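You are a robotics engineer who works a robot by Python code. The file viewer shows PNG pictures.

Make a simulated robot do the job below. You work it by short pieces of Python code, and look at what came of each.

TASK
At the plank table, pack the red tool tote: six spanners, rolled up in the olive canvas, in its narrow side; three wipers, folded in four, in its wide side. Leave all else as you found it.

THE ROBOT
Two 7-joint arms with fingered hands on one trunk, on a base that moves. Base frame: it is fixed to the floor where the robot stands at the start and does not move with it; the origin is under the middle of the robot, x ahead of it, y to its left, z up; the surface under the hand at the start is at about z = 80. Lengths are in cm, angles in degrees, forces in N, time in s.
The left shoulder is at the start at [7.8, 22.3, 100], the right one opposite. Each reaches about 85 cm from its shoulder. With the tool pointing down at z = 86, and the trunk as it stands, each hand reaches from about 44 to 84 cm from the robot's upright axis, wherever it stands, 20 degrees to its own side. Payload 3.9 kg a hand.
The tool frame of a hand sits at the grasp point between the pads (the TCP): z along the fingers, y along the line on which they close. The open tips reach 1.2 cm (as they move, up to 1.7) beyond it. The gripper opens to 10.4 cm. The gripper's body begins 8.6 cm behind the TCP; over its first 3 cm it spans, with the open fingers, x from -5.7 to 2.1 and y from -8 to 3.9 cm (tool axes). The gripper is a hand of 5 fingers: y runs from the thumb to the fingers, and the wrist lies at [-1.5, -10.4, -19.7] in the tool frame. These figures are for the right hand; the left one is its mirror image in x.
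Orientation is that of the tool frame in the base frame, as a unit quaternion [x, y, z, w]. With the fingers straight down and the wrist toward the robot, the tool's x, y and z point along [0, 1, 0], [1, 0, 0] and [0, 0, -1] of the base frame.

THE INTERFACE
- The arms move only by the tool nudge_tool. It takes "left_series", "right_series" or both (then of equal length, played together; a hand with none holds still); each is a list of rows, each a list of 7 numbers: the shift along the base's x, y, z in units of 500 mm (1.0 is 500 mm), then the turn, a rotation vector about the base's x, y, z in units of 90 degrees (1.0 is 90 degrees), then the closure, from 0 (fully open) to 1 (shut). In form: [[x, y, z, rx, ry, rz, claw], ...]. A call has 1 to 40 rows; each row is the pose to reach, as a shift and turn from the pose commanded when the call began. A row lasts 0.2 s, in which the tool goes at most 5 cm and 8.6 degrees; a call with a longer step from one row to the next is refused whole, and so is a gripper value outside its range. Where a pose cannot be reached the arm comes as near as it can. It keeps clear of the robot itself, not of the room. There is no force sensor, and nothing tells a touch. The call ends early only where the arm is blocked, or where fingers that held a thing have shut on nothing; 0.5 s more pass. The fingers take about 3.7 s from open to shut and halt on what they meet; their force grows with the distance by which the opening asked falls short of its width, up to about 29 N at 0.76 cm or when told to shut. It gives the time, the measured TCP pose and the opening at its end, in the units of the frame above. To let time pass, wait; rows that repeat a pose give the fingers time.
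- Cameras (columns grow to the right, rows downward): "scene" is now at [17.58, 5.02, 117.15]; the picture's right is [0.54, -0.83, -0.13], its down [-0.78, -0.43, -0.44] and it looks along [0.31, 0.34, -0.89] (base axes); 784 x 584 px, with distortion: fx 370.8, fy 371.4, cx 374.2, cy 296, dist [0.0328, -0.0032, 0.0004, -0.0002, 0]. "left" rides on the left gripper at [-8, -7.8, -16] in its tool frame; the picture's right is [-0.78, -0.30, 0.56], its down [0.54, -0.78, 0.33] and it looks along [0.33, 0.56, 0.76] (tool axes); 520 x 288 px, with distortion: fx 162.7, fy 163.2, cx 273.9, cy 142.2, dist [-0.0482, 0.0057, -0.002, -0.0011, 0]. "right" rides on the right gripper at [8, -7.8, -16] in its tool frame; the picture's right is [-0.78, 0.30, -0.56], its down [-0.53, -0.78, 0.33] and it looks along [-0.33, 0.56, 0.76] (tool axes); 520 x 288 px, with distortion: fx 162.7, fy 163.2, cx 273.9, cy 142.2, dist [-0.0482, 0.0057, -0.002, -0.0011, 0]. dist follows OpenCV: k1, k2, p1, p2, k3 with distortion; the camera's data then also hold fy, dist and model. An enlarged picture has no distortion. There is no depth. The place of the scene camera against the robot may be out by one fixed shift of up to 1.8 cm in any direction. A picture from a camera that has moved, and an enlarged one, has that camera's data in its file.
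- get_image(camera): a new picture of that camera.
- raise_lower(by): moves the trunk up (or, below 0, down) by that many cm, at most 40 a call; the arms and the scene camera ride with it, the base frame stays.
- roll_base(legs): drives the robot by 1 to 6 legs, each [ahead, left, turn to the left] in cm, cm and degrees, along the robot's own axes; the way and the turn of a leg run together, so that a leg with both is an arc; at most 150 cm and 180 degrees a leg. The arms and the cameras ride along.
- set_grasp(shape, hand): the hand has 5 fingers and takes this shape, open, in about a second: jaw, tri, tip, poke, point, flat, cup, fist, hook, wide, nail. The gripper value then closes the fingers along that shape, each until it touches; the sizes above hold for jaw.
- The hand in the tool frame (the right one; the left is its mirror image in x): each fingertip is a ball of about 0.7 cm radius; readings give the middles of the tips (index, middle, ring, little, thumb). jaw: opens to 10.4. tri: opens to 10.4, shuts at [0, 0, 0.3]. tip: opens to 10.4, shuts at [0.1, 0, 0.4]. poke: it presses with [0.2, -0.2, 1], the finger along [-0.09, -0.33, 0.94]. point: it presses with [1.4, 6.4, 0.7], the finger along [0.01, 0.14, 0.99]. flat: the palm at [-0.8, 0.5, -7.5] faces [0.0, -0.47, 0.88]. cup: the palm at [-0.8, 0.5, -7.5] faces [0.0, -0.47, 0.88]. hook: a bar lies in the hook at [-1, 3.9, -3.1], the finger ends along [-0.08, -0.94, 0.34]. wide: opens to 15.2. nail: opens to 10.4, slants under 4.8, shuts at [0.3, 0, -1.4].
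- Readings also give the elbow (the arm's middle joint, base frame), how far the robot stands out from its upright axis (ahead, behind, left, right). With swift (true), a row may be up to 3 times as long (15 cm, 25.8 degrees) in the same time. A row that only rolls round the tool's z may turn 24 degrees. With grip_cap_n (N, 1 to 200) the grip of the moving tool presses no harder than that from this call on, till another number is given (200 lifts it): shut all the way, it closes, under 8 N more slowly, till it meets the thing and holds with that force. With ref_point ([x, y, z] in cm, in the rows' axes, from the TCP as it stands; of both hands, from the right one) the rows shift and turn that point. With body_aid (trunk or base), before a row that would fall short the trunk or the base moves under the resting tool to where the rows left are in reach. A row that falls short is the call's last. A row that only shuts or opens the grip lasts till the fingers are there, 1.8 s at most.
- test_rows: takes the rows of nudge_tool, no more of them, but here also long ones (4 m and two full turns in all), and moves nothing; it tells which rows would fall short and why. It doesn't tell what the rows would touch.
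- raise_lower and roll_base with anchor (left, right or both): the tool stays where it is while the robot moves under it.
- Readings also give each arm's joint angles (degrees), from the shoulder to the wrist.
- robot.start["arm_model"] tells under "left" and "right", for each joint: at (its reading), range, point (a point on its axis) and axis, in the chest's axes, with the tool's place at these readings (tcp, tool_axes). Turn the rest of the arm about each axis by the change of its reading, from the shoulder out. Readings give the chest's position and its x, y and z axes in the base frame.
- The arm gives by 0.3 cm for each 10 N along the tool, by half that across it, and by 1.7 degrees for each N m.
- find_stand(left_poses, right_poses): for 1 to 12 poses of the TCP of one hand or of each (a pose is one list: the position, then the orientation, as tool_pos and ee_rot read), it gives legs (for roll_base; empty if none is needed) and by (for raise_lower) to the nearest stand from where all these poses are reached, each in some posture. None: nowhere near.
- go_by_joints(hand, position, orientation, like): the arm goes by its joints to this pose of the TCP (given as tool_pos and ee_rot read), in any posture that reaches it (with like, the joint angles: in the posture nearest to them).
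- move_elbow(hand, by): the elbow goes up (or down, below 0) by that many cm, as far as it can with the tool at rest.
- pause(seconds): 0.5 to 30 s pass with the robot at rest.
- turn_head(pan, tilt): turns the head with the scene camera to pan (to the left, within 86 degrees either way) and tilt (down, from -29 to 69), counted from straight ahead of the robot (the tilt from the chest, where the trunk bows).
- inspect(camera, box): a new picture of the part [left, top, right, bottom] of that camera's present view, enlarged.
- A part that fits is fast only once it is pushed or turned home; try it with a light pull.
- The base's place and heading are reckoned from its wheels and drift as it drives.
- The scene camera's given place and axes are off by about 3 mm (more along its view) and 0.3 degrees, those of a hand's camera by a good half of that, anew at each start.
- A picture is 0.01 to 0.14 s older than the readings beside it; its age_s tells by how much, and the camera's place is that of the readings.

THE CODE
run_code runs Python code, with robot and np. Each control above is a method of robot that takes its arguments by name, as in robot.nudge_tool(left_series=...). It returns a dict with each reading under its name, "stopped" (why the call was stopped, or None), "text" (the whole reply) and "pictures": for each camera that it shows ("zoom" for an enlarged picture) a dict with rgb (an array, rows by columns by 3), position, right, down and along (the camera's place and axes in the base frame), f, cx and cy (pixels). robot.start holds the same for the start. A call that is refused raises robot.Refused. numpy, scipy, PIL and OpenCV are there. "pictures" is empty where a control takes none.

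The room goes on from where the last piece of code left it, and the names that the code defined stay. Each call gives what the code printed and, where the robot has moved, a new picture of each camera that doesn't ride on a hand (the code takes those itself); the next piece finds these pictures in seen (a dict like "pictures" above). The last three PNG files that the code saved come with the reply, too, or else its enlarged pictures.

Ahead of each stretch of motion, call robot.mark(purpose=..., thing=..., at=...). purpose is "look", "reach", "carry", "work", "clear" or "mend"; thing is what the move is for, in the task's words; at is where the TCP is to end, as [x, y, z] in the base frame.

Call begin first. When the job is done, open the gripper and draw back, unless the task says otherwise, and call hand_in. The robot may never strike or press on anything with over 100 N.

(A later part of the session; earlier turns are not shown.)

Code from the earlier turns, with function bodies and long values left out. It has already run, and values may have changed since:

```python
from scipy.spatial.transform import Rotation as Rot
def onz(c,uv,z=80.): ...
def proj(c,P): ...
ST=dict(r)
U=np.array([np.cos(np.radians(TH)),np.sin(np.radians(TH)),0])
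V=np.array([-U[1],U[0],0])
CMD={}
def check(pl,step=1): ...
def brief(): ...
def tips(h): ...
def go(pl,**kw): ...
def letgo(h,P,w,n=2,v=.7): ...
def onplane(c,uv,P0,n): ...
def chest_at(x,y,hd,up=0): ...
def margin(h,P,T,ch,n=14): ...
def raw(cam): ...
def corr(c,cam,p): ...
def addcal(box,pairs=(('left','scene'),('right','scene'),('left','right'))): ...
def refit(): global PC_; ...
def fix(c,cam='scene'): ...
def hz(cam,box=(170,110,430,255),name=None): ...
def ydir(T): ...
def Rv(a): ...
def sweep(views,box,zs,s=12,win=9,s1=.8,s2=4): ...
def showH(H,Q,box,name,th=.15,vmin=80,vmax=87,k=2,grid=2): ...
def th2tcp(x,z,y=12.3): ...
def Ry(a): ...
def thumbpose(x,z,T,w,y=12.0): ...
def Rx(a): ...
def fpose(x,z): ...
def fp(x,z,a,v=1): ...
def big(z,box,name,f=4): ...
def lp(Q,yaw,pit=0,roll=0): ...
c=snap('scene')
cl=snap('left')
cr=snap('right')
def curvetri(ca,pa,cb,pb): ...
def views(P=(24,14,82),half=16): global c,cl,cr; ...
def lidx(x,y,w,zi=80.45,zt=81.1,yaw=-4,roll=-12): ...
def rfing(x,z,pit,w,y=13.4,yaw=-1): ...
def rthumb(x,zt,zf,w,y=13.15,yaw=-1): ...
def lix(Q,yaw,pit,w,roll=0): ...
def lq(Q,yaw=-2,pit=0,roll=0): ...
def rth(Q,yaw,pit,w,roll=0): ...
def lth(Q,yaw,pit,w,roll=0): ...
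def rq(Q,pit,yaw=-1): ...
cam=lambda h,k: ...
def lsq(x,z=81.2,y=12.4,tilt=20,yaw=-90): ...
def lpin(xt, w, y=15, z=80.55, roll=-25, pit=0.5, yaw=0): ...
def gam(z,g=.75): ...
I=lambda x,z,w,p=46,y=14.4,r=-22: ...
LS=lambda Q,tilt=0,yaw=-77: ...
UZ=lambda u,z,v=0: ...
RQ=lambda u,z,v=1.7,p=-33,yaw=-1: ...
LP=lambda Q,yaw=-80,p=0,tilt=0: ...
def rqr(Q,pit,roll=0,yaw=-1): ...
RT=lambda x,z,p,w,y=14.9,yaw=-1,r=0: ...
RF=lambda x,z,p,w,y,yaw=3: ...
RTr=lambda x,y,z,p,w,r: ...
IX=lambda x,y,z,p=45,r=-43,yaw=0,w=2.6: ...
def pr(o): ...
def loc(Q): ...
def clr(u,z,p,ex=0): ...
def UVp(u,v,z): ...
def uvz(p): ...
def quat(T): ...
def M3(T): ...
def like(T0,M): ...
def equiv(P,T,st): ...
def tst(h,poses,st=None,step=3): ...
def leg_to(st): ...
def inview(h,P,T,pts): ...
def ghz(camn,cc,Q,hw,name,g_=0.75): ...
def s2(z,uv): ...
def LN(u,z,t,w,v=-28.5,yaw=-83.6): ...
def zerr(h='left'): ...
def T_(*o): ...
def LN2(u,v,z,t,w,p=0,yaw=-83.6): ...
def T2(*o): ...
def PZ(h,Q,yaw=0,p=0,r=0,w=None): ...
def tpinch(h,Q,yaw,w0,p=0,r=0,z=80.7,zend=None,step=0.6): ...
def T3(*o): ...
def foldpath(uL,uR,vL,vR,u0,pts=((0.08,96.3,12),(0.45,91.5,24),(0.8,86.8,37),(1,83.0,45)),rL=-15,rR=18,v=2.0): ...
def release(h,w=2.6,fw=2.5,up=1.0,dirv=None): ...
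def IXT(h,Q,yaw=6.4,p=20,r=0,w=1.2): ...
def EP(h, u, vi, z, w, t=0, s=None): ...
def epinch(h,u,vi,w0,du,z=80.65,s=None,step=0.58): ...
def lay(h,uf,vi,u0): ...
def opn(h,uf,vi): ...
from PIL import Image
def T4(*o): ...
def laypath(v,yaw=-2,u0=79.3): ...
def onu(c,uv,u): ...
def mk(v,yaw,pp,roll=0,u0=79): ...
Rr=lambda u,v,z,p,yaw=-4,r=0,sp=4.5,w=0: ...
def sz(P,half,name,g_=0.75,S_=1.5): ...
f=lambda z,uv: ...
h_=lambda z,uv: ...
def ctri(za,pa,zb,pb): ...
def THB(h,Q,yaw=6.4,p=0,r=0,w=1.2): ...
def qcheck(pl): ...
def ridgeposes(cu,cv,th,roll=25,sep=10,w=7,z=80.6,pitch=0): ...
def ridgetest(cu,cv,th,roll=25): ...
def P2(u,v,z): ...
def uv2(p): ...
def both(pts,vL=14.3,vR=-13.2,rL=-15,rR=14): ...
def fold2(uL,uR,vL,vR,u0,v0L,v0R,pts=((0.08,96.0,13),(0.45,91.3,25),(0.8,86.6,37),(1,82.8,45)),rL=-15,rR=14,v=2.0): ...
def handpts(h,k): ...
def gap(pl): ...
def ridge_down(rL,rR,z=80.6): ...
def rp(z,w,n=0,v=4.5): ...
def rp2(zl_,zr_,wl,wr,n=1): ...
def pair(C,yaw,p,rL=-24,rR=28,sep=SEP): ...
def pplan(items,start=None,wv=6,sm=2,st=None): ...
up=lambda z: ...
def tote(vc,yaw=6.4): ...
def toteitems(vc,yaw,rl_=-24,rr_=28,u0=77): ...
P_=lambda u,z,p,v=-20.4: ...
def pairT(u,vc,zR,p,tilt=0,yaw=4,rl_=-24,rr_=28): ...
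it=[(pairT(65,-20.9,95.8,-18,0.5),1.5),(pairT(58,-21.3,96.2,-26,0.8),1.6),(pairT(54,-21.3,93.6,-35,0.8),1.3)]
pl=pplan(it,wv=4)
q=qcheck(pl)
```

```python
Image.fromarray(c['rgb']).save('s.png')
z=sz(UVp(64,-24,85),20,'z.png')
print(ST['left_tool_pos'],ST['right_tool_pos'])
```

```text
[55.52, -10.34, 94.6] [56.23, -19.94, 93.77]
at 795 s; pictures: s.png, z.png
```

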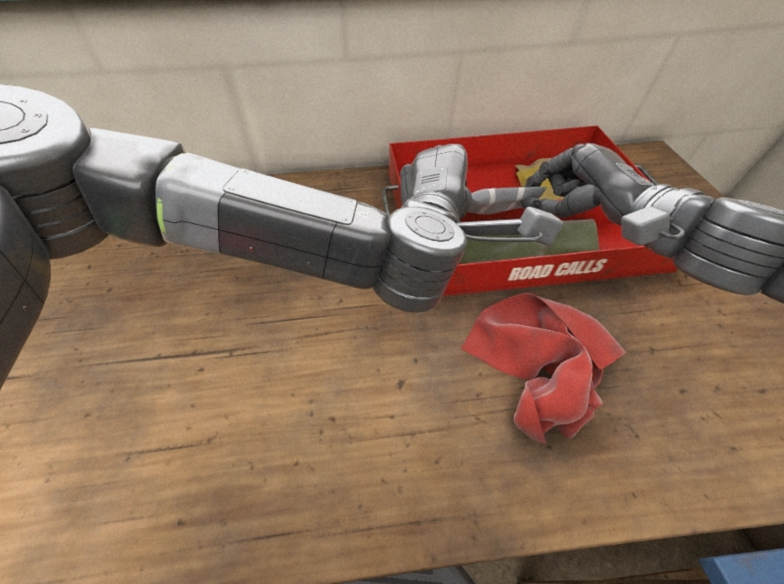

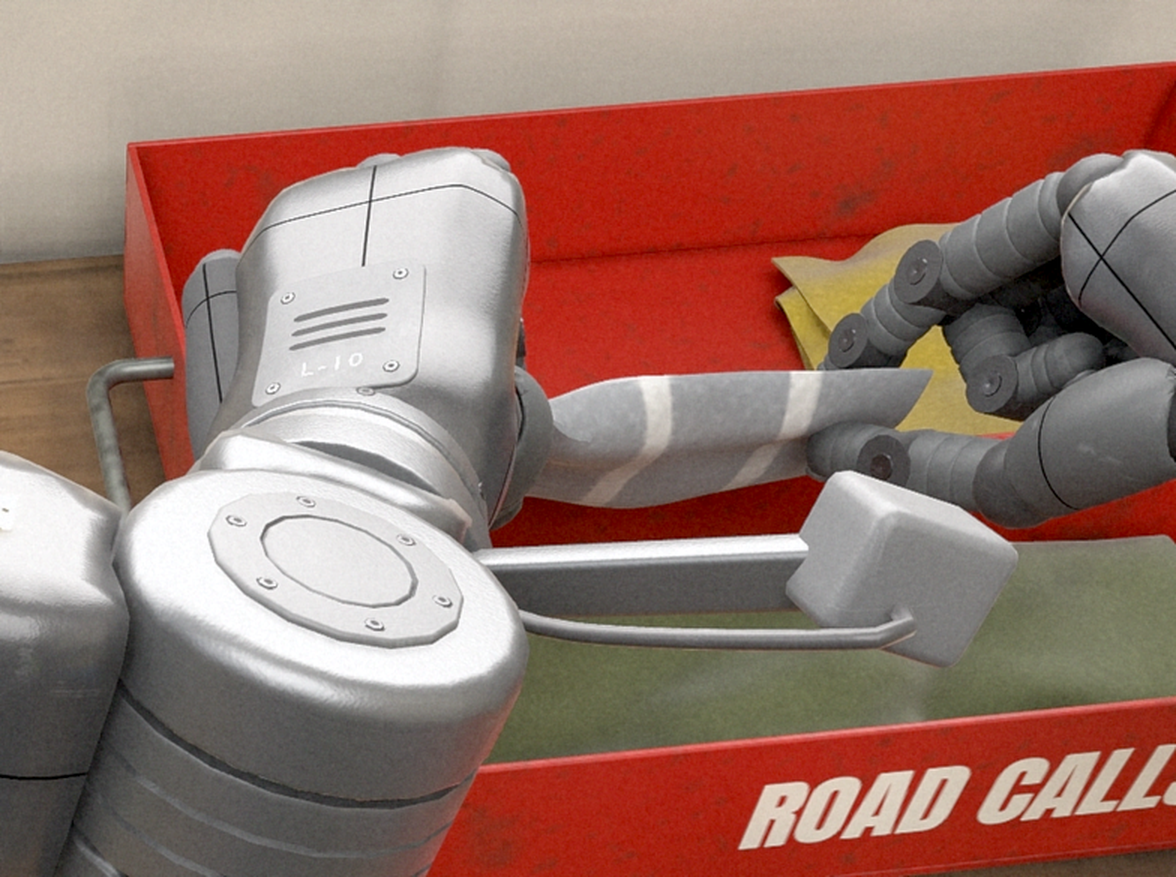

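```python
its=[(pairT(57,-21.1,91,-35,0.6),1.3),(pairT(60,-20.9,89.6,-35,0.4),1.2),(pairT(62,-20.8,89.0,-33,0.3),1.2)]
pl=pplan(its); print(qcheck(pl),min(gap(pl)))
robot.mark(purpose='carry',thing='grey wiper',at=[float(x) for x in pl['right'][-1][0]])
go(pl); views(); z=sz(UVp(66,-22,84),17,'z.png')
for h in('left','right'): print(h,[uvz(t).tolist() for t in tips(h)])
```

```text
OK 3.4
t 797.1 rows 10 wall 19
left [[62.78, -16.3, 89.73], [59.18, -12.64, 93.53], [59.25, -10.85, 93.36], [59.23, -9.57, 93.3], [61.52, -15.84, 89.04]]
right [[62.42, -25.38, 89.45], [58.63, -28.97, 93.06], [58.59, -30.84, 92.78], [58.33, -32.04, 92.56], [61.08, -25.33, 88.72]]
at 797 s; pictures: scene, h.png, z.png
```

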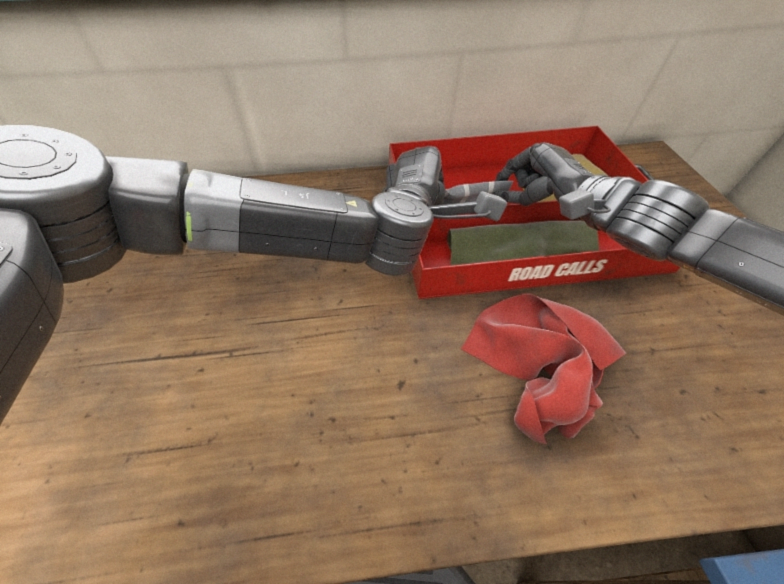

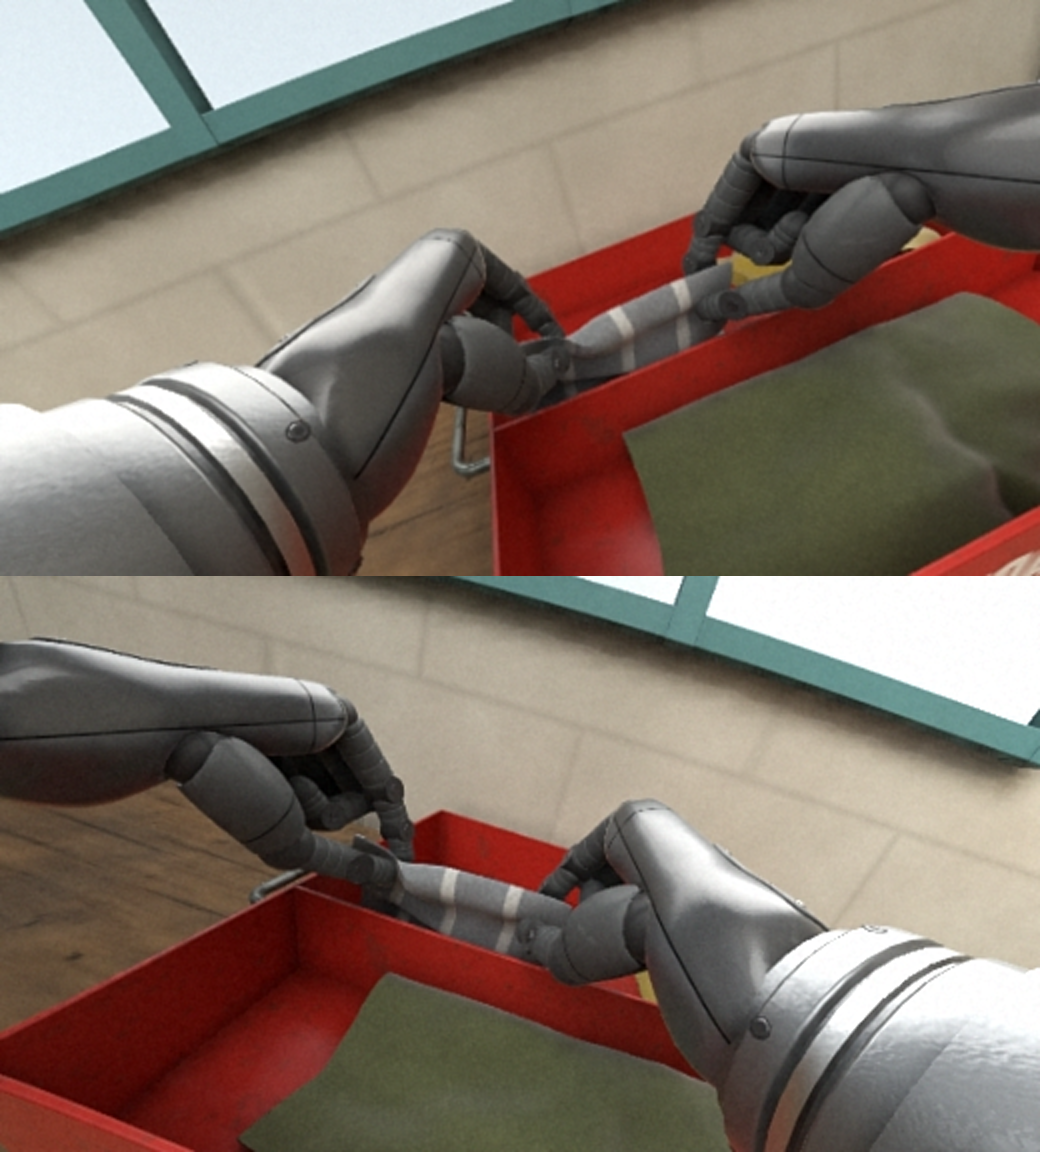

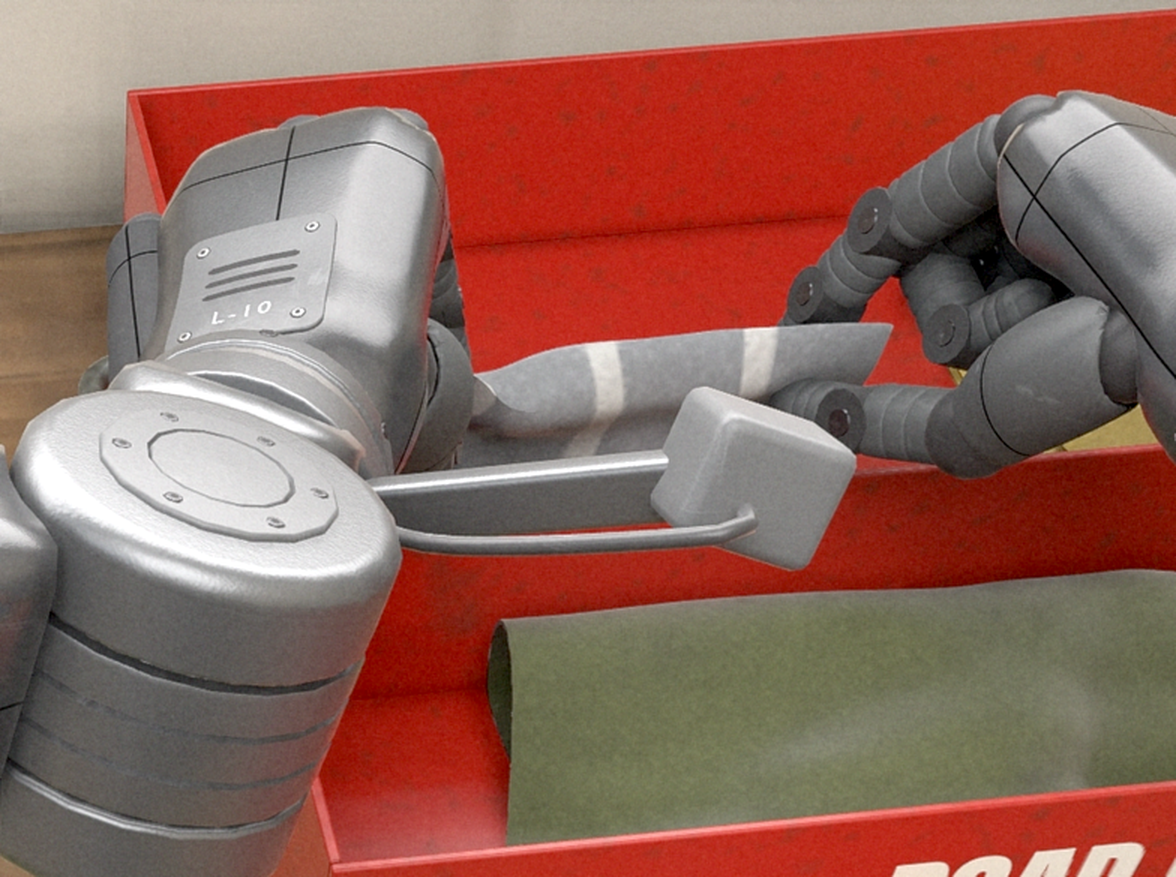

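```python
print(c['position'])
its=[(pairT(65,-20.7,87.8,-24,0.2),1.2),(pairT(67,-20.6,86.6,-15,0.0),1.2)]
pl=pplan(its); print(qcheck(pl),min(gap(pl)))
robot.mark(purpose='carry',thing='grey wiper',at=[float(x) for x in pl['right'][-1][0]])
go(pl); views(); z=sz(UVp(70,-22,83),17,'z.png')
for h in('left','right'): print(h,[uvz(t).tolist() for t in tips(h)])
```

```text
[ 14.15   1.4  126.78]
OK 3.4
t 799.5 rows 7 wall 20
left [[67.88, -16.12, 86.8], [65.66, -12.53, 91.59], [65.69, -10.73, 91.43], [65.65, -9.45, 91.41], [66.48, -15.65, 86.54]]
right [[67.55, -25.17, 86.91], [65.09, -28.81, 91.49], [64.97, -30.69, 91.21], [64.65, -31.89, 91.08], [66.05, -25.12, 86.65]]
at 800 s; pictures: scene, h.png, z.png
```

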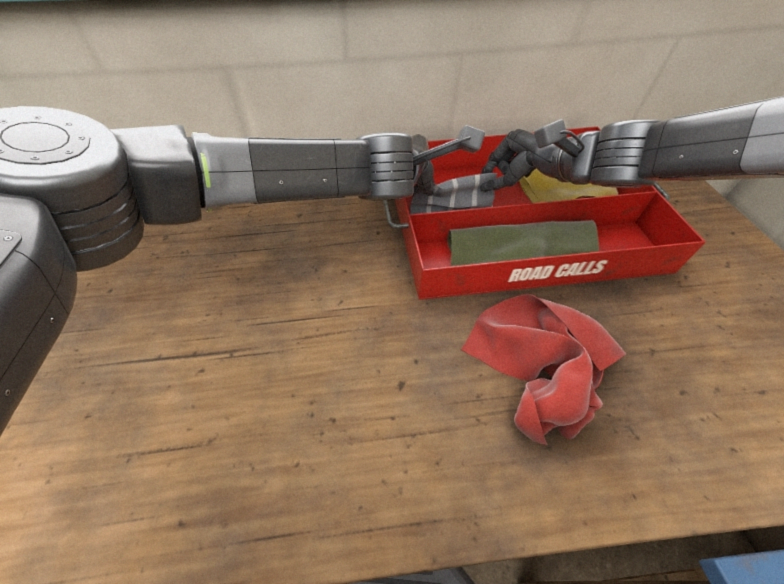

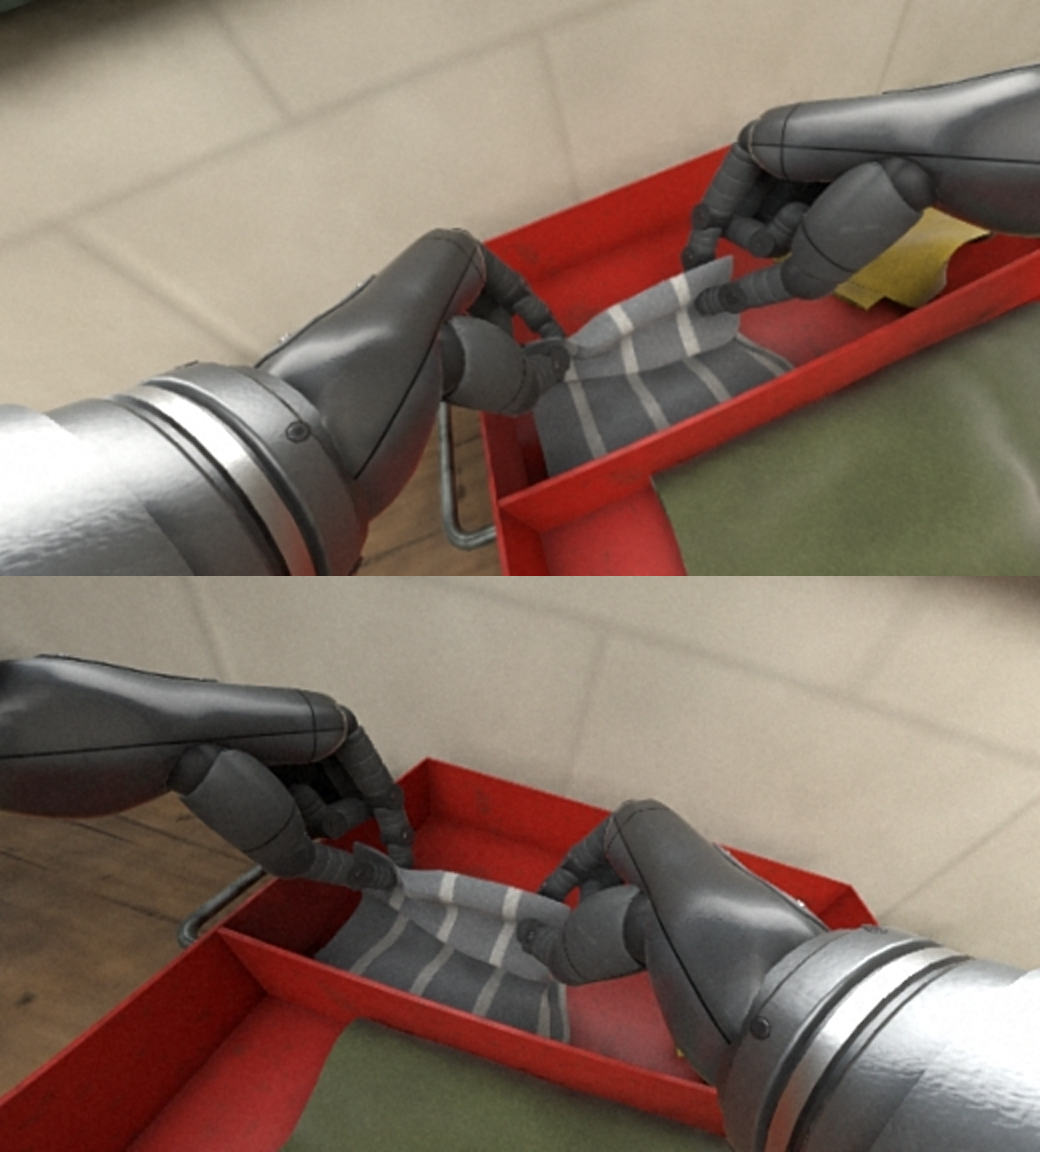

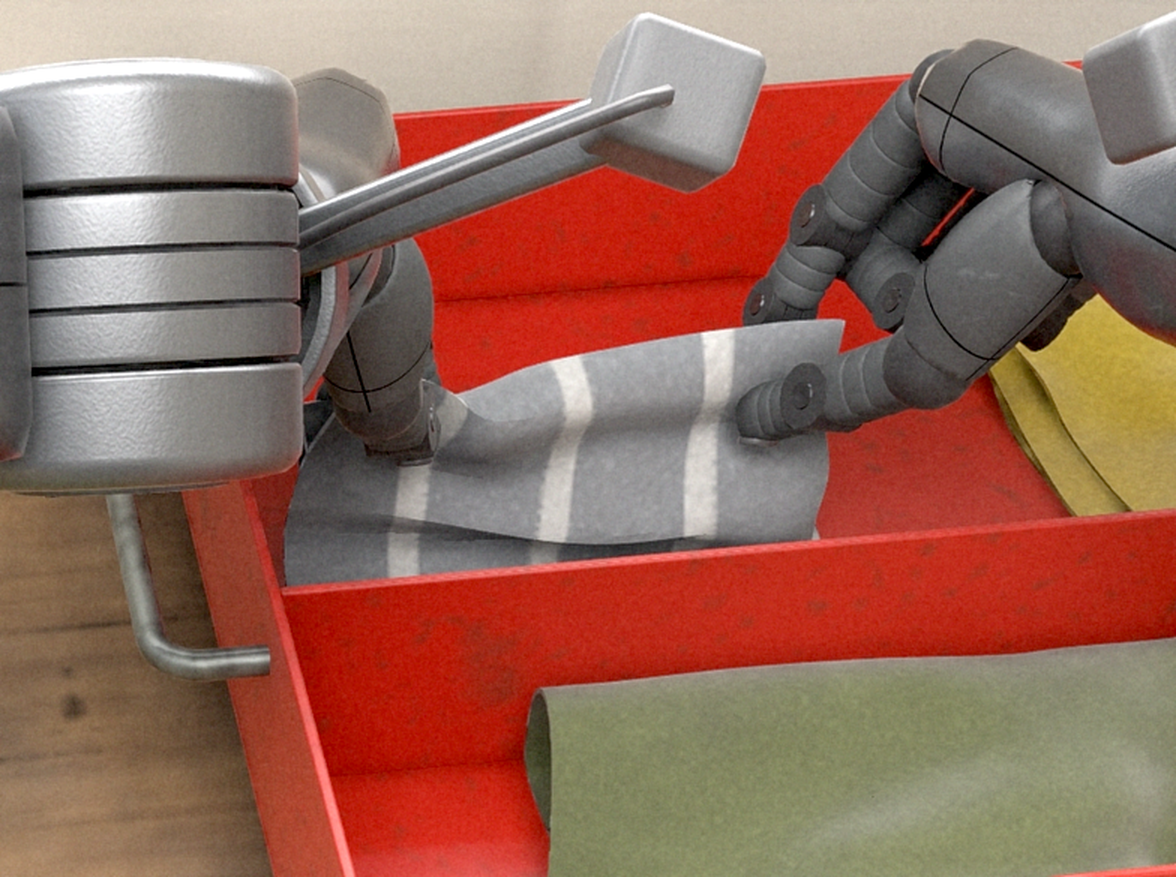

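```python
zl=ghz('left',cl,UVp(66,-22,82),80,'zl.png',0.6)
zr=ghz('right',cr,UVp(66,-21,82),80,'zr.png',0.6)
print(uvz(np.array(cl['position'])),uvz(np.array(cr['position'])))
z=sz(UVp(68,-20,84),11,'z.png',0.6)
```

```text
[ 54.96 -15.98 102.08] [ 54.46 -25.52 102.29]
at 800 s; pictures: zl.png, zr.png, z.png
```

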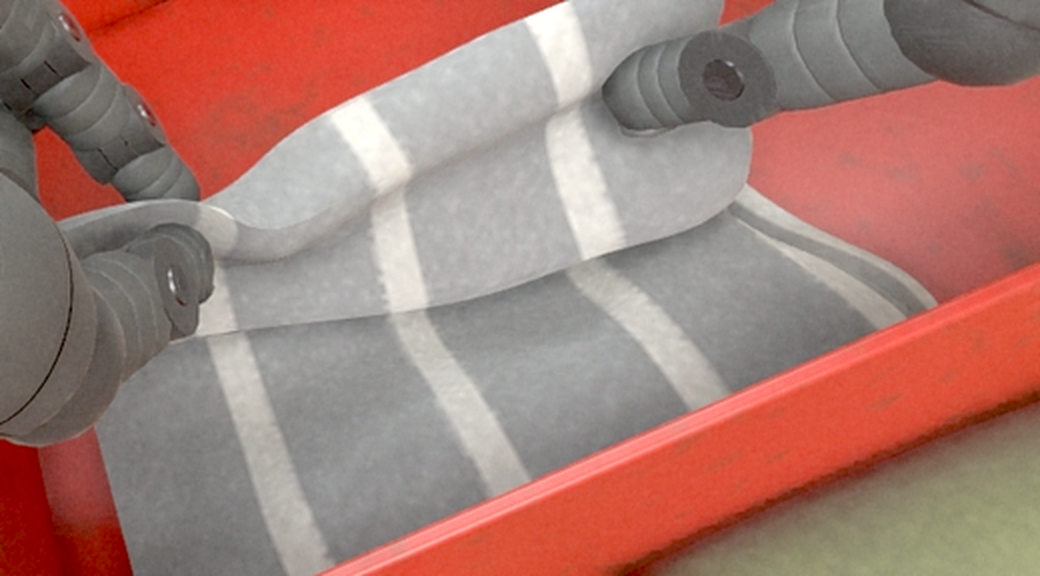

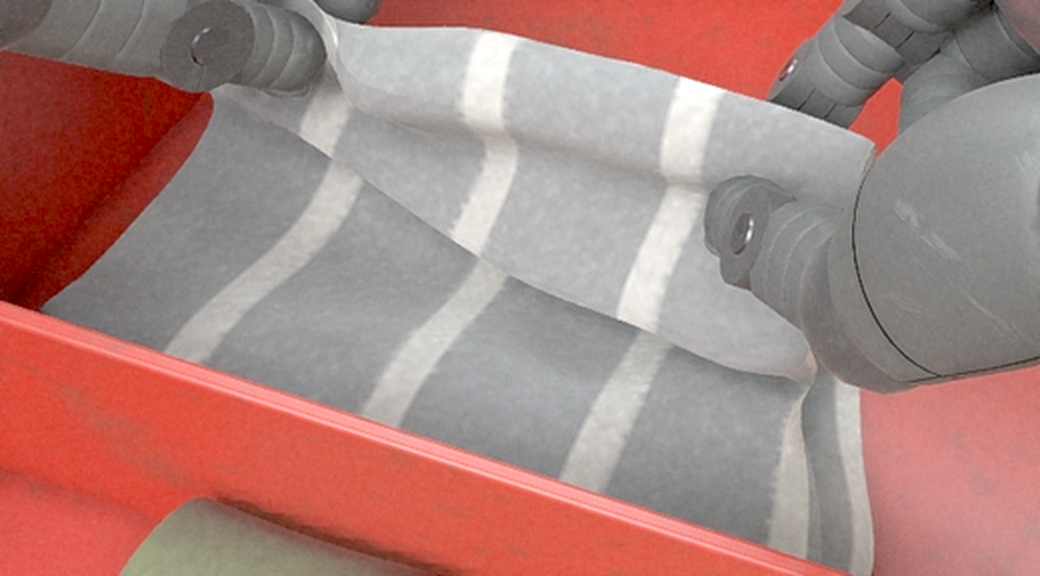

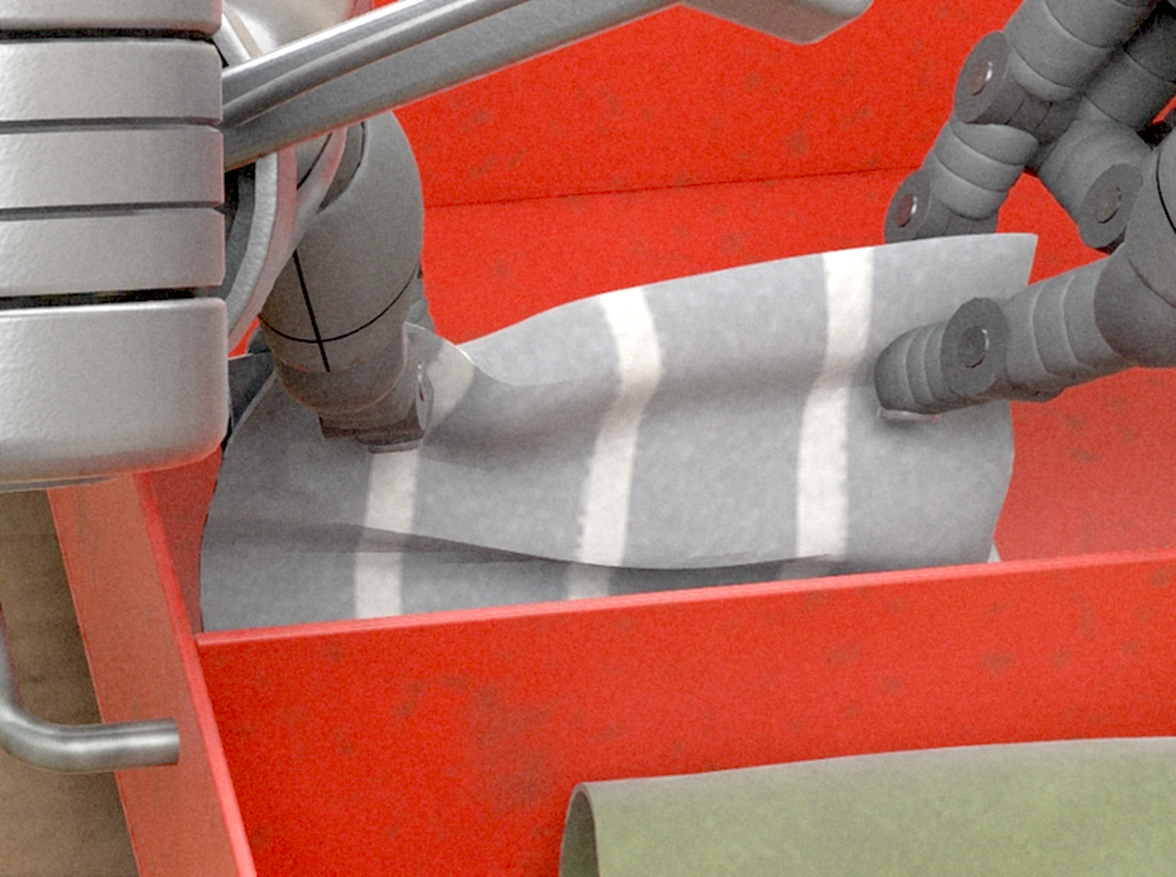

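```python
def clear(pl):
    # smallest clearance of the hands' points to the tote's walls and the room wall
    best={}
    boxes={'left':((48.3,81.3),(-10.9,-10.5)),'right':((48.3,81.3),(-52.6,-52.2)),'div':((60.15,60.55),(-52.4,-10.7)),'far':((81.0,81.4),(-52.4,-10.7)),'near':((48.1,48.5),(-52.4,-10.7))}
    for h,o in pl.items():
        for a in o:
            A,r=handpts(h,a); q=np.c_[A@U,A@V,A[:,2]]
            for k,((u0,u1),(v0,v1)) in boxes.items():
                d=np.sqrt(np.maximum(0,np.maximum(u0-q[:,0],q[:,0]-u1))**2+np.maximum(0,np.maximum(v0-q[:,1],q[:,1]-v1))**2+np.maximum(0,q[:,2]-86.8)**2)-r
                best[h[0]+k]=min(best.get(h[0]+k,99),round(float(d.min()),1))
            best[h[0]+'wall']=min(best.get(h[0]+'wall',99),round(float((84-q[:,0]-r).min()),1))
    return {k:v for k,v in best.items() if v<5}
for pe in (-5,0,5,10,15):
  for ue,ze in((74.5,84.2),(75.3,83.6)):
    its=[(pairT(71,-20.7,86.0,-8+pe/3,0),1.3),(pairT(ue,-20.8,ze,pe,0.0),1.2)]
    pl=pplan(its); print(pe,ue,qcheck(pl),min(gap(pl)),clear(pl))
```

```text
-5 74.5 row 7: joint 3, 5 at its end (1 is at the shoulder) short by 1.2 cm and 2.0 degrees 3.4 {'lleft': -0.2, 'ldiv': 2.7, 'lfar': 2.6, 'lwall': 4.4, 'rdiv': 2.2, 'rfar': 3.1}
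-5 75.3 row 7: joint 3, 5 at its end (1 is at the shoulder) short by 1.1 cm and 2.0 degrees 3.4 {'lleft': -0.7, 'ldiv': 2.7, 'lfar': 1.8, 'lwall': 3.6, 'rdiv': 2.2, 'rfar': 2.2, 'rwall': 4.2}
0 74.5 row 9: the arm is stretched short by 0.4 cm and 1.0 degrees 3.4 {'lleft': -0.3, 'ldiv': 2.7, 'lfar': 2.3, 'lwall': 3.8, 'rdiv': 2.2, 'rfar': 2.8, 'rwall': 4.4}
0 75.3 row 9: the arm is stretched short by 0.8 cm and 1.0 degrees 3.4 {'lleft': -0.9, 'ldiv': 2.7, 'lfar': 1.5, 'lwall': 3.0, 'rdiv': 2.2, 'rfar': 2.0, 'rwall': 3.6}
5 74.5 row 8: the arm is stretched short by 0.9 cm and 3.0 degrees 3.4 {'lleft': -0.5, 'ldiv': 2.7, 'lfar': 2.0, 'lwall': 3.2, 'rdiv': 2.2, 'rfar': 2.5, 'rwall': 3.8}
5 75.3 row 8: the arm is stretched short by 0.8 cm and 2.0 degrees 3.4 {'lleft': -0.9, 'ldiv': 2.7, 'lfar': 1.2, 'lwall': 2.4, 'rdiv': 2.2, 'rfar': 1.6, 'rwall': 3.0}
10 74.5 row 7: the arm is stretched short by 0.7 cm and 3.0 degrees 3.4 {'lleft': -0.7, 'ldiv': 2.7, 'lfar': 1.7, 'lwall': 2.7, 'rdiv': 2.2, 'rfar': 2.1, 'rwall': 3.3}
10 75.3 row 7: the arm is stretched short by 0.4 cm and 1.0 degrees 3.4 {'lleft': -0.9, 'ldiv': 2.7, 'lfar': 0.9, 'lwall': 1.9, 'rdiv': 2.2, 'rfar': 1.2, 'rwall': 2.5}
15 74.5 row 7: the arm is stretched short by 1.2 cm and 5.0 degrees 3.4 {'lleft': -0.9, 'ldiv': 2.7, 'lfar': 1.3, 'lwall': 2.1, 'rdiv': 2.2, 'rfar': 1.7, 'rwall': 2.8}
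15 75.3 row 7: the arm is stretched short by 0.8 cm and 3.0 degrees 3.4 {'lleft': -0.9, 'ldiv': 2.7, 'lfar': 0.5, 'lwall': 1.3, 'rdiv': 2.2, 'rfar': 0.8, 'rwall': 2.0}
at 800 s; pictures: scene
```

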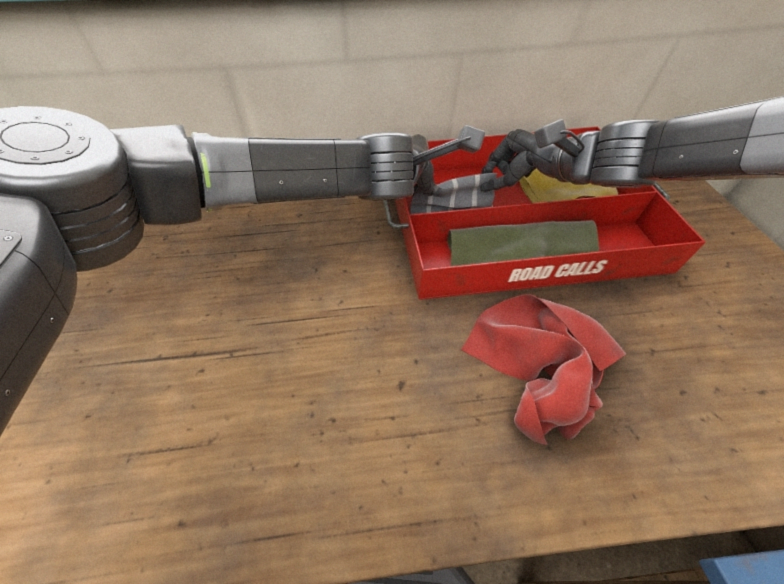

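```python
def mk(pe,ue,ze,vc=-21.2,rl=-19,rr=28,st=None,start=None):
    its=[(pairT(71,(vc-20.6)/2,86.2,-9+pe/3,0,4,(rl-24)/2,rr),1.3),(pairT(ue,vc,ze,pe,0.0,4,rl,rr),1.2)]
    return pplan(its,st=st,start=start)
pl=mk(0,74.5,84.4); print(min(gap(pl)),clear(pl)); t=check(pl)
pl=mk(-5,74.5,84.4); print(min(gap(pl)),clear(pl)); t=check(pl)
pl=mk(-12,74.5,84.4); print(min(gap(pl)),clear(pl)); t=check(pl)
brief(); print(ST['robot x, y, heading'],[ (k,ST[k]) for k in ST if 'chest' in k or 'stands' in k])
q=lambda a:[float(x) for x in a[0]]+[float(x) for x in Rot.from_matrix(a[1]).as_quat()]
pl=mk(5,75.5,84.4)
print(robot.find_stand(left_poses=[q(pl['left'][0]),q(pl['left'][-1])],right_poses=[q(pl['right'][0]),q(pl['right'][-1])])['text'])
```

```text
1.8 {'lleft': 0.4, 'ldiv': 2.7, 'lfar': 2.4, 'lwall': 3.8, 'rdiv': 2.2, 'rfar': 2.8, 'rwall': 4.4}
rows 9 step 1 | left hand would fall short: row 8, 9 (row 8: the arm is stretched; short by 0.6 cm and 1.0 degrees; the last pose is in reach with the trunk moved by -15.0 cm; with body_aid the robot looks for a place from which the rows are in reach) / right hand would fall short: row 6, 7, 8, 9 (row 6: joint 3, 5 at its end (1 is at the shoulder); short by 1.1 cm and 3.0 degrees; the last pose is in reach with the trunk moved by -5.0 cm; with body_aid the robot looks for a place from which the rows are in reach)
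1.8 {'lleft': 0.5, 'ldiv': 2.7, 'lfar': 2.7, 'lwall': 4.5, 'rdiv': 2.2, 'rfar': 3.1}
rows 9 step 1 | right hand would fall short: row 7, 8, 9 (row 7: joint 3, 5 at its end (1 is at the shoulder); short by 1.1 cm and 2.0 degrees; the last pose is in reach with the trunk moved by -15.0 cm; with body_aid the robot looks for a place from which the rows are in reach)
1.8 {'lleft': 0.7, 'ldiv': 2.7, 'lfar': 3.3, 'rdiv': 2.2, 'rfar': 3.6}
rows 9 step 1 | every row is in reach
left [68.44, -8.18, 86.82] ypr [  4.07 -15.01 -24.17] w 0.72 q [96.7, 11.2, -105.9, 71.8, 37.4, -44.7, 105.5] elb [38.4, 25.8, 108.8] err [-0.02 -0.   -0.09]
right [69.13, -17.83, 86.87] ypr [  4.23 -14.79  27.88] w 0.68 q [114.7, 24.6, -147.4, 68.5, -124.7, -11.2, -79.7] elb [30.5, -35.5, 117.0] err [-0.01  0.03 -0.03]
[-0.39, 2.03, -4.4] [('stands out', [74.0, 41.0, 34.0, 43.0]), ('chest position', [0.34, 1.71, 109.64]), ('chest axes', [[0.9902, -0.0744, -0.118], [0.075, 0.9972, 0.0009], [0.1176, -0.0098, 0.993]])]
legs: [[15.0, 0.0, 0.0]]
by: 10.0
at 800 s; pictures: scene
```

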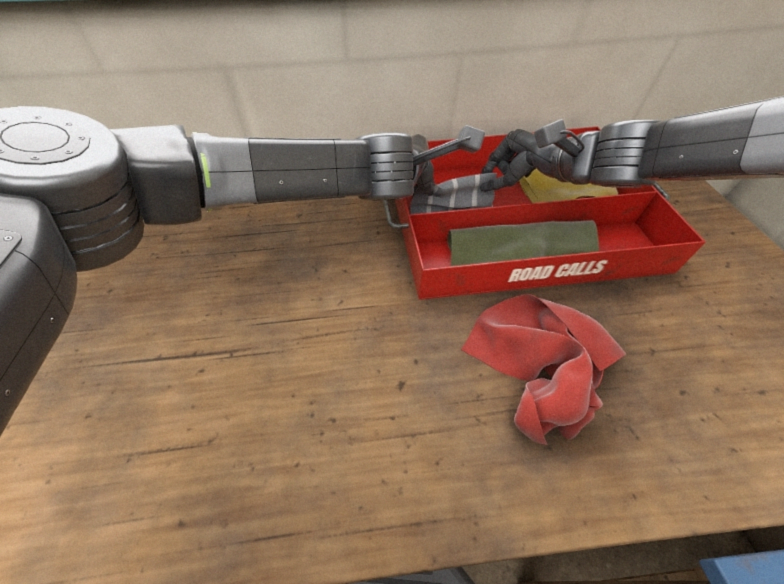

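```python
its=[(pairT(71,-20.9,86.2,-13,0,4,-21.5,28),1.3),(pairT(75,-21.2,84.4,-11,0,4,-19,28),1.2)]
pl=pplan(its); r=qcheck(pl); print(r,min(gap(pl)),clear(pl))
if r=='OK':
    robot.mark(purpose='carry',thing='grey wiper',at=[float(x) for x in pl['right'][-1][0]])
    go(pl); views(); z=sz(UVp(72,-21,83),14,'z.png',0.65)
    for h in('left','right'): print(h,[uvz(t).tolist() for t in tips(h)])
```

```text
OK 1.8 {'lleft': 0.7, 'ldiv': 2.7, 'lfar': 2.7, 'lwall': 4.8, 'rdiv': 2.2, 'rfar': 3.1}
t 802.6 rows 9 wall 27
left [[76.08, -16.6, 84.47], [73.95, -13.65, 89.78], [73.93, -11.84, 89.78], [73.86, -10.57, 89.88], [74.53, -16.35, 84.3]]
right [[75.6, -25.74, 84.6], [73.42, -29.4, 89.32], [73.27, -31.27, 89.03], [72.93, -32.46, 88.91], [74.08, -25.67, 84.44]]
at 803 s; pictures: scene, h.png, z.png
```

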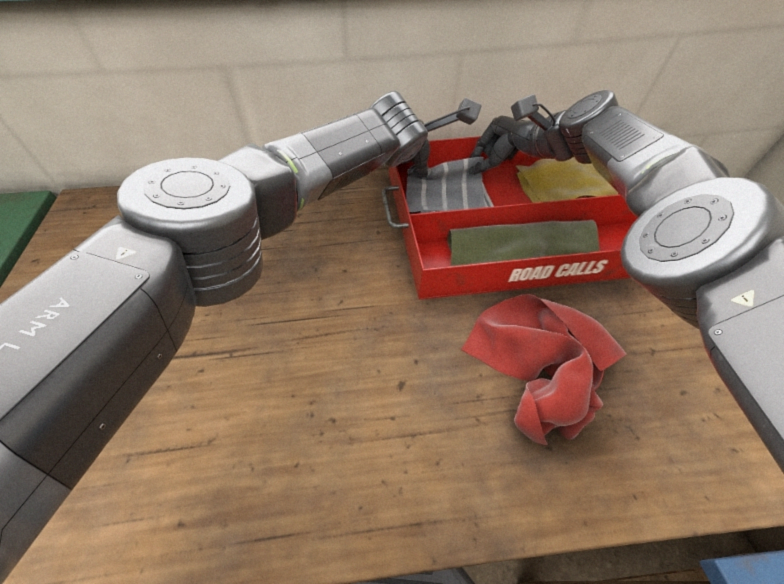

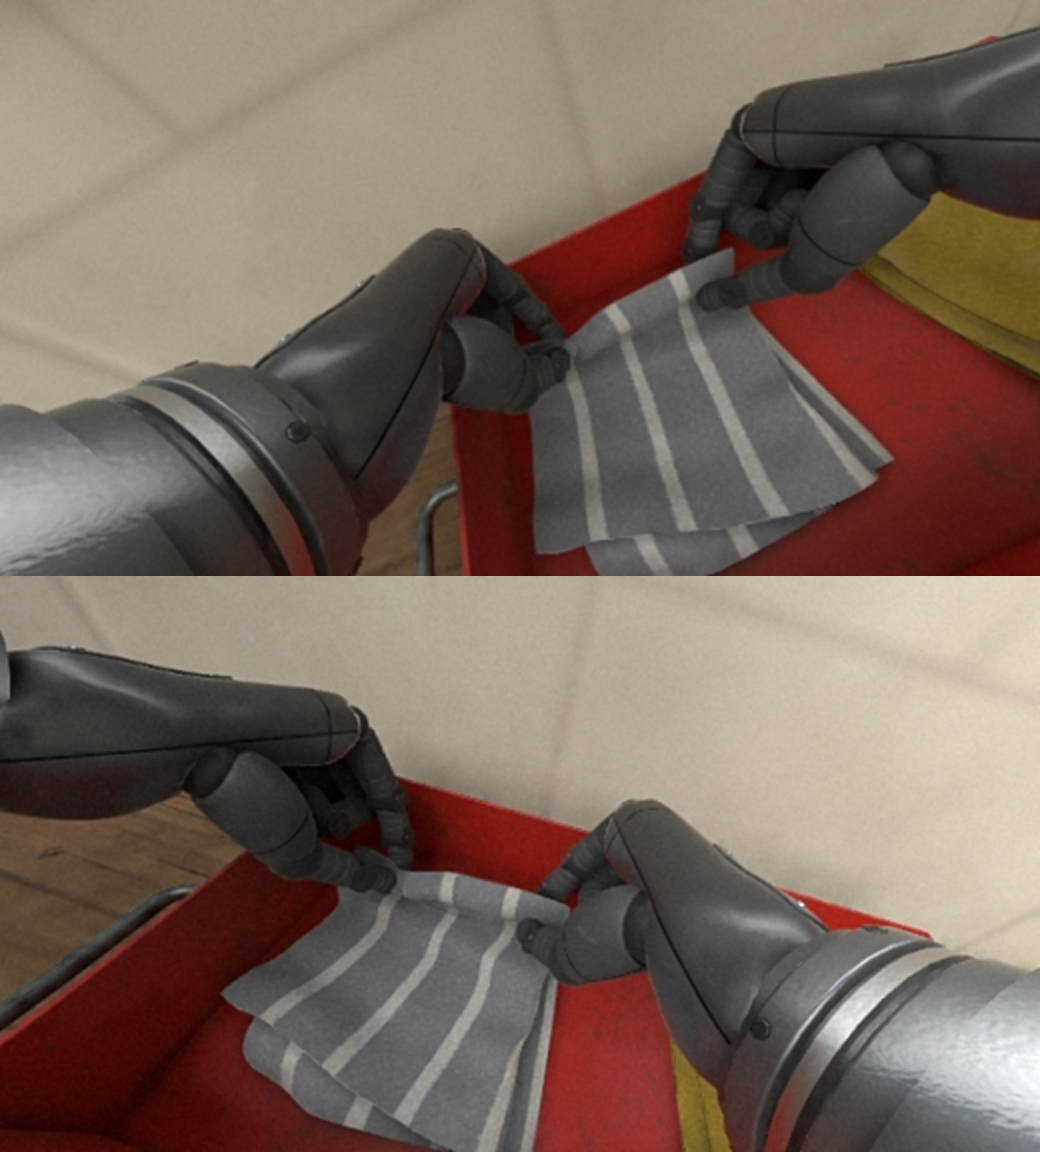

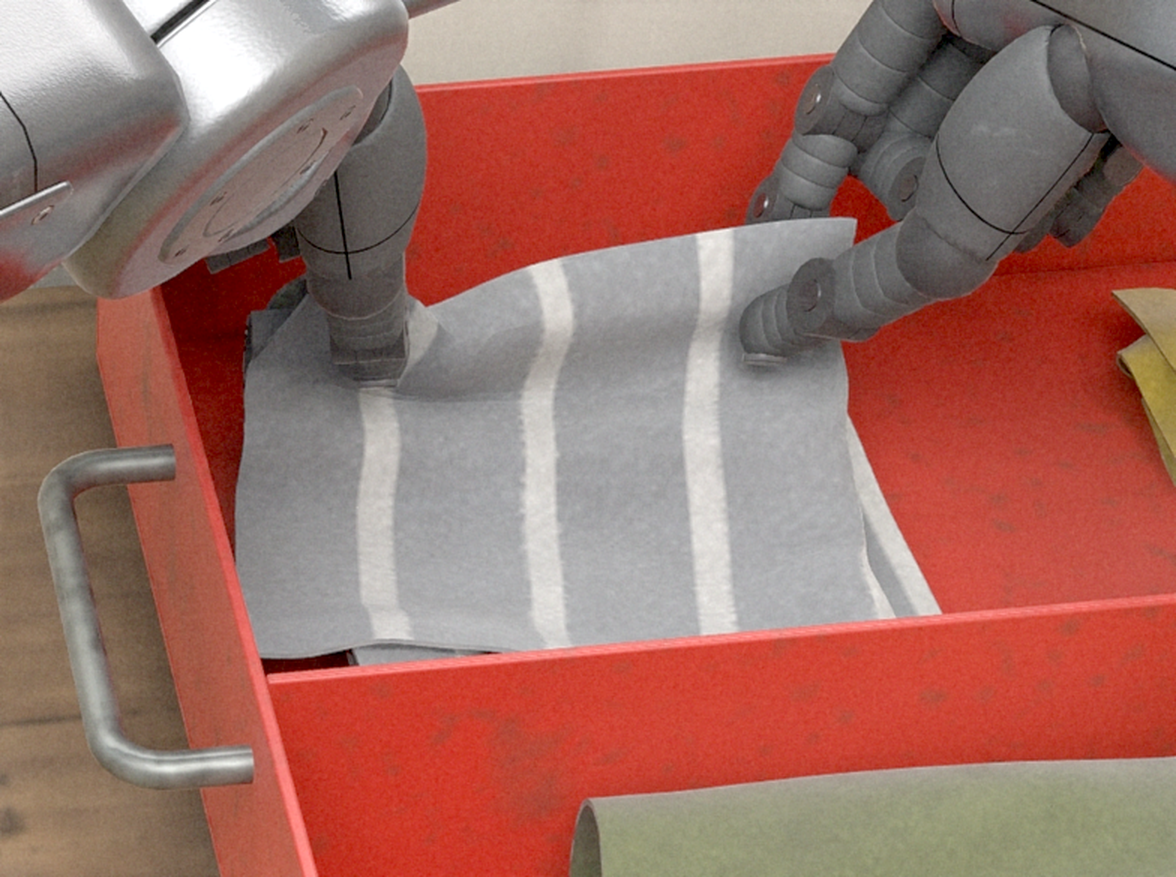

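```python
zl=ghz('left',cl,UVp(66,-20,81),100,'zl.png',0.55)
zr=ghz('right',cr,UVp(66,-16,81),80,'zr.png',0.55)
print(uvz(np.array(cl['position'])),uvz(np.array(cr['position'])))
```

```text
[ 64.01 -18.33 100.53] [ 63.5  -26.12 100.77]
at 803 s; pictures: zl.png, zr.png
```

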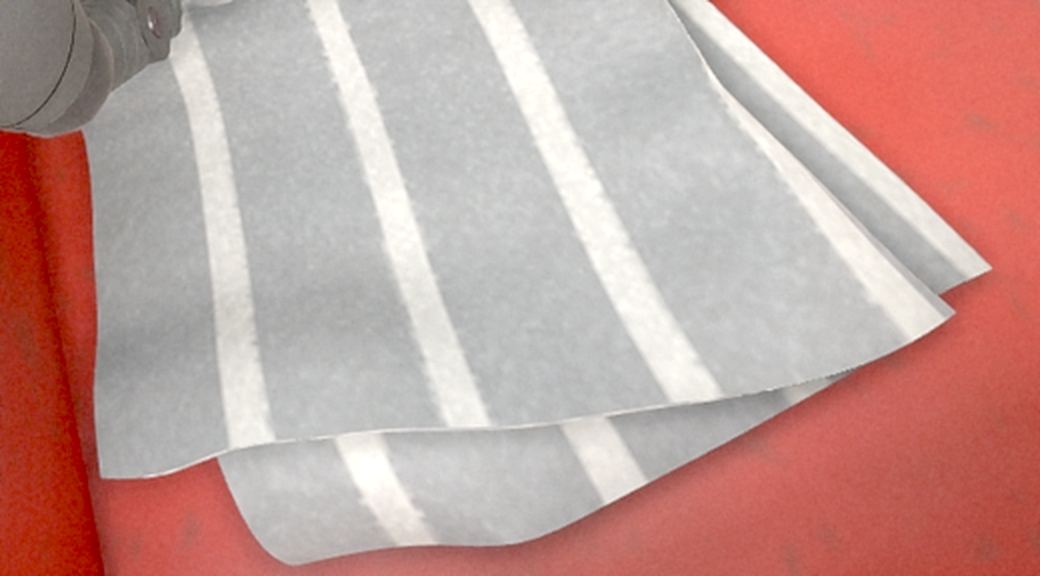

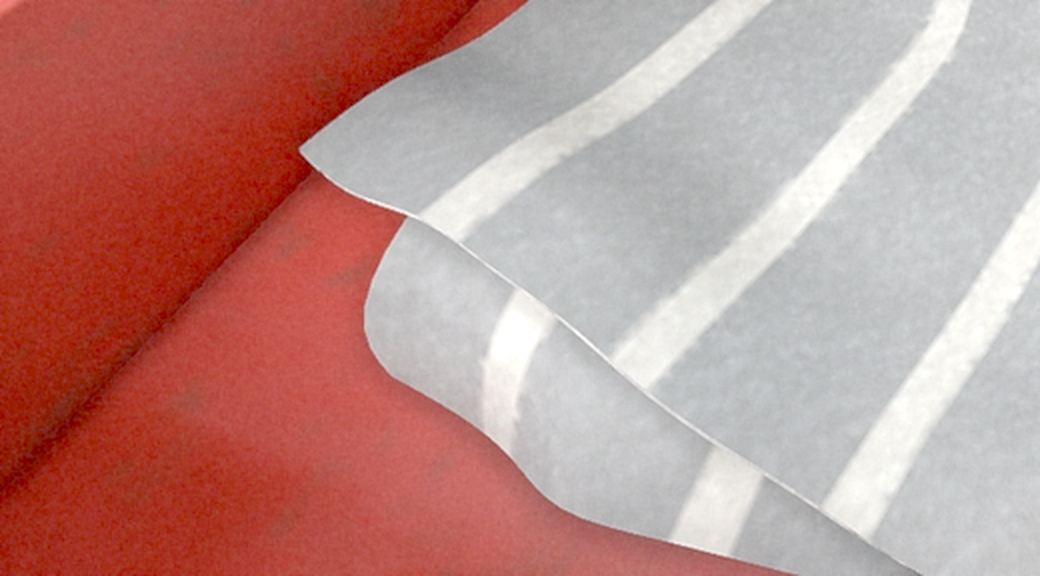

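```python
print('top corner',T3(h_(zl,(102,478)),h_(zr,(301,150))))
print('top stripe1',T3(h_(zl,(230,447)),h_(zr,(415,217))))
print('top stripe2',T3(h_(zl,(447,428)),h_(zr,(612,362))))
print('inner stripe1 L',T3(h_(zl,(398,547)),h_(zr,(485,425))))
print('inner stripe1 R',T3(h_(zl,(437,544)),h_(zr,(513,452))))
print('inner stripe2 L',T3(h_(zl,(606,505)),h_(zr,(668,540))))
ctri(zl,np.array([(220,460),(240,505),(265,548),(295,565),(340,555)])/2,zr,np.array([(407,218),(380,262),(365,310),(372,350),(395,380),(450,405)])/2)
for p in[(953,314),(990,268)]: print(uvz(onz(zl,np.array(p)/2,80.9)))
```

```text
top corner ([66.32, -11.99, 82.61], [0.0, 0.0])
top stripe1 ([65.92, -14.66, 83.06], [0.03, 0.03])
top stripe2 ([65.05, -18.42, 82.41], [0.02, 0.02])
inner stripe1 L ([63.93, -16.7, 81.16], [0.02, 0.02])
inner stripe1 R ([63.76, -17.38, 81.26], [0.0, 0.0])
inner stripe2 L ([63.41, -20.31, 81.64], [0.02, 0.02])
[110. 230.] [ 65.87 -14.34  82.7 ] 0.0
[120. 252.] [ 65.19 -14.42  82.53] 0.0
[132. 274.] [ 64.56 -14.49  81.8 ] 0.0
[148. 282.] [ 64.21 -14.81  81.22] 0.0
[170. 278.] [ 64.1  -15.89  82.86] 0.0
[ 63.95 -27.41  80.9 ]
[ 64.31 -28.51  80.9 ]
at 803 s; pictures: none, as the robot has not moved
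```

```python
z=sz(UVp(67,-15,82),6.5,'z.png',0.5)
for p in [(66.3,-12,82.6),(68,-13,80.4),(69,-13,80.4),(69,-14.5,80.4),(69,-12,80.4)]: print(p,np.round(np.array(proj(z,UVp(*p)))*1.5))
z2=sz(UVp(76,-13,83),6.5,'z2.png',0.5)
zr2=ghz('right',cr,UVp(74,-14,83),50,'zr.png',0.55)
```

```text
(66.3, -12, 82.6) [343. 470.]
(68, -13, 80.4) [392. 517.]
(69, -13, 80.4) [377. 460.]
(69, -14.5, 80.4) [506. 449.]
(69, -12, 80.4) [291. 468.]
at 803 s; pictures: z.png, z2.png, zr.png
```

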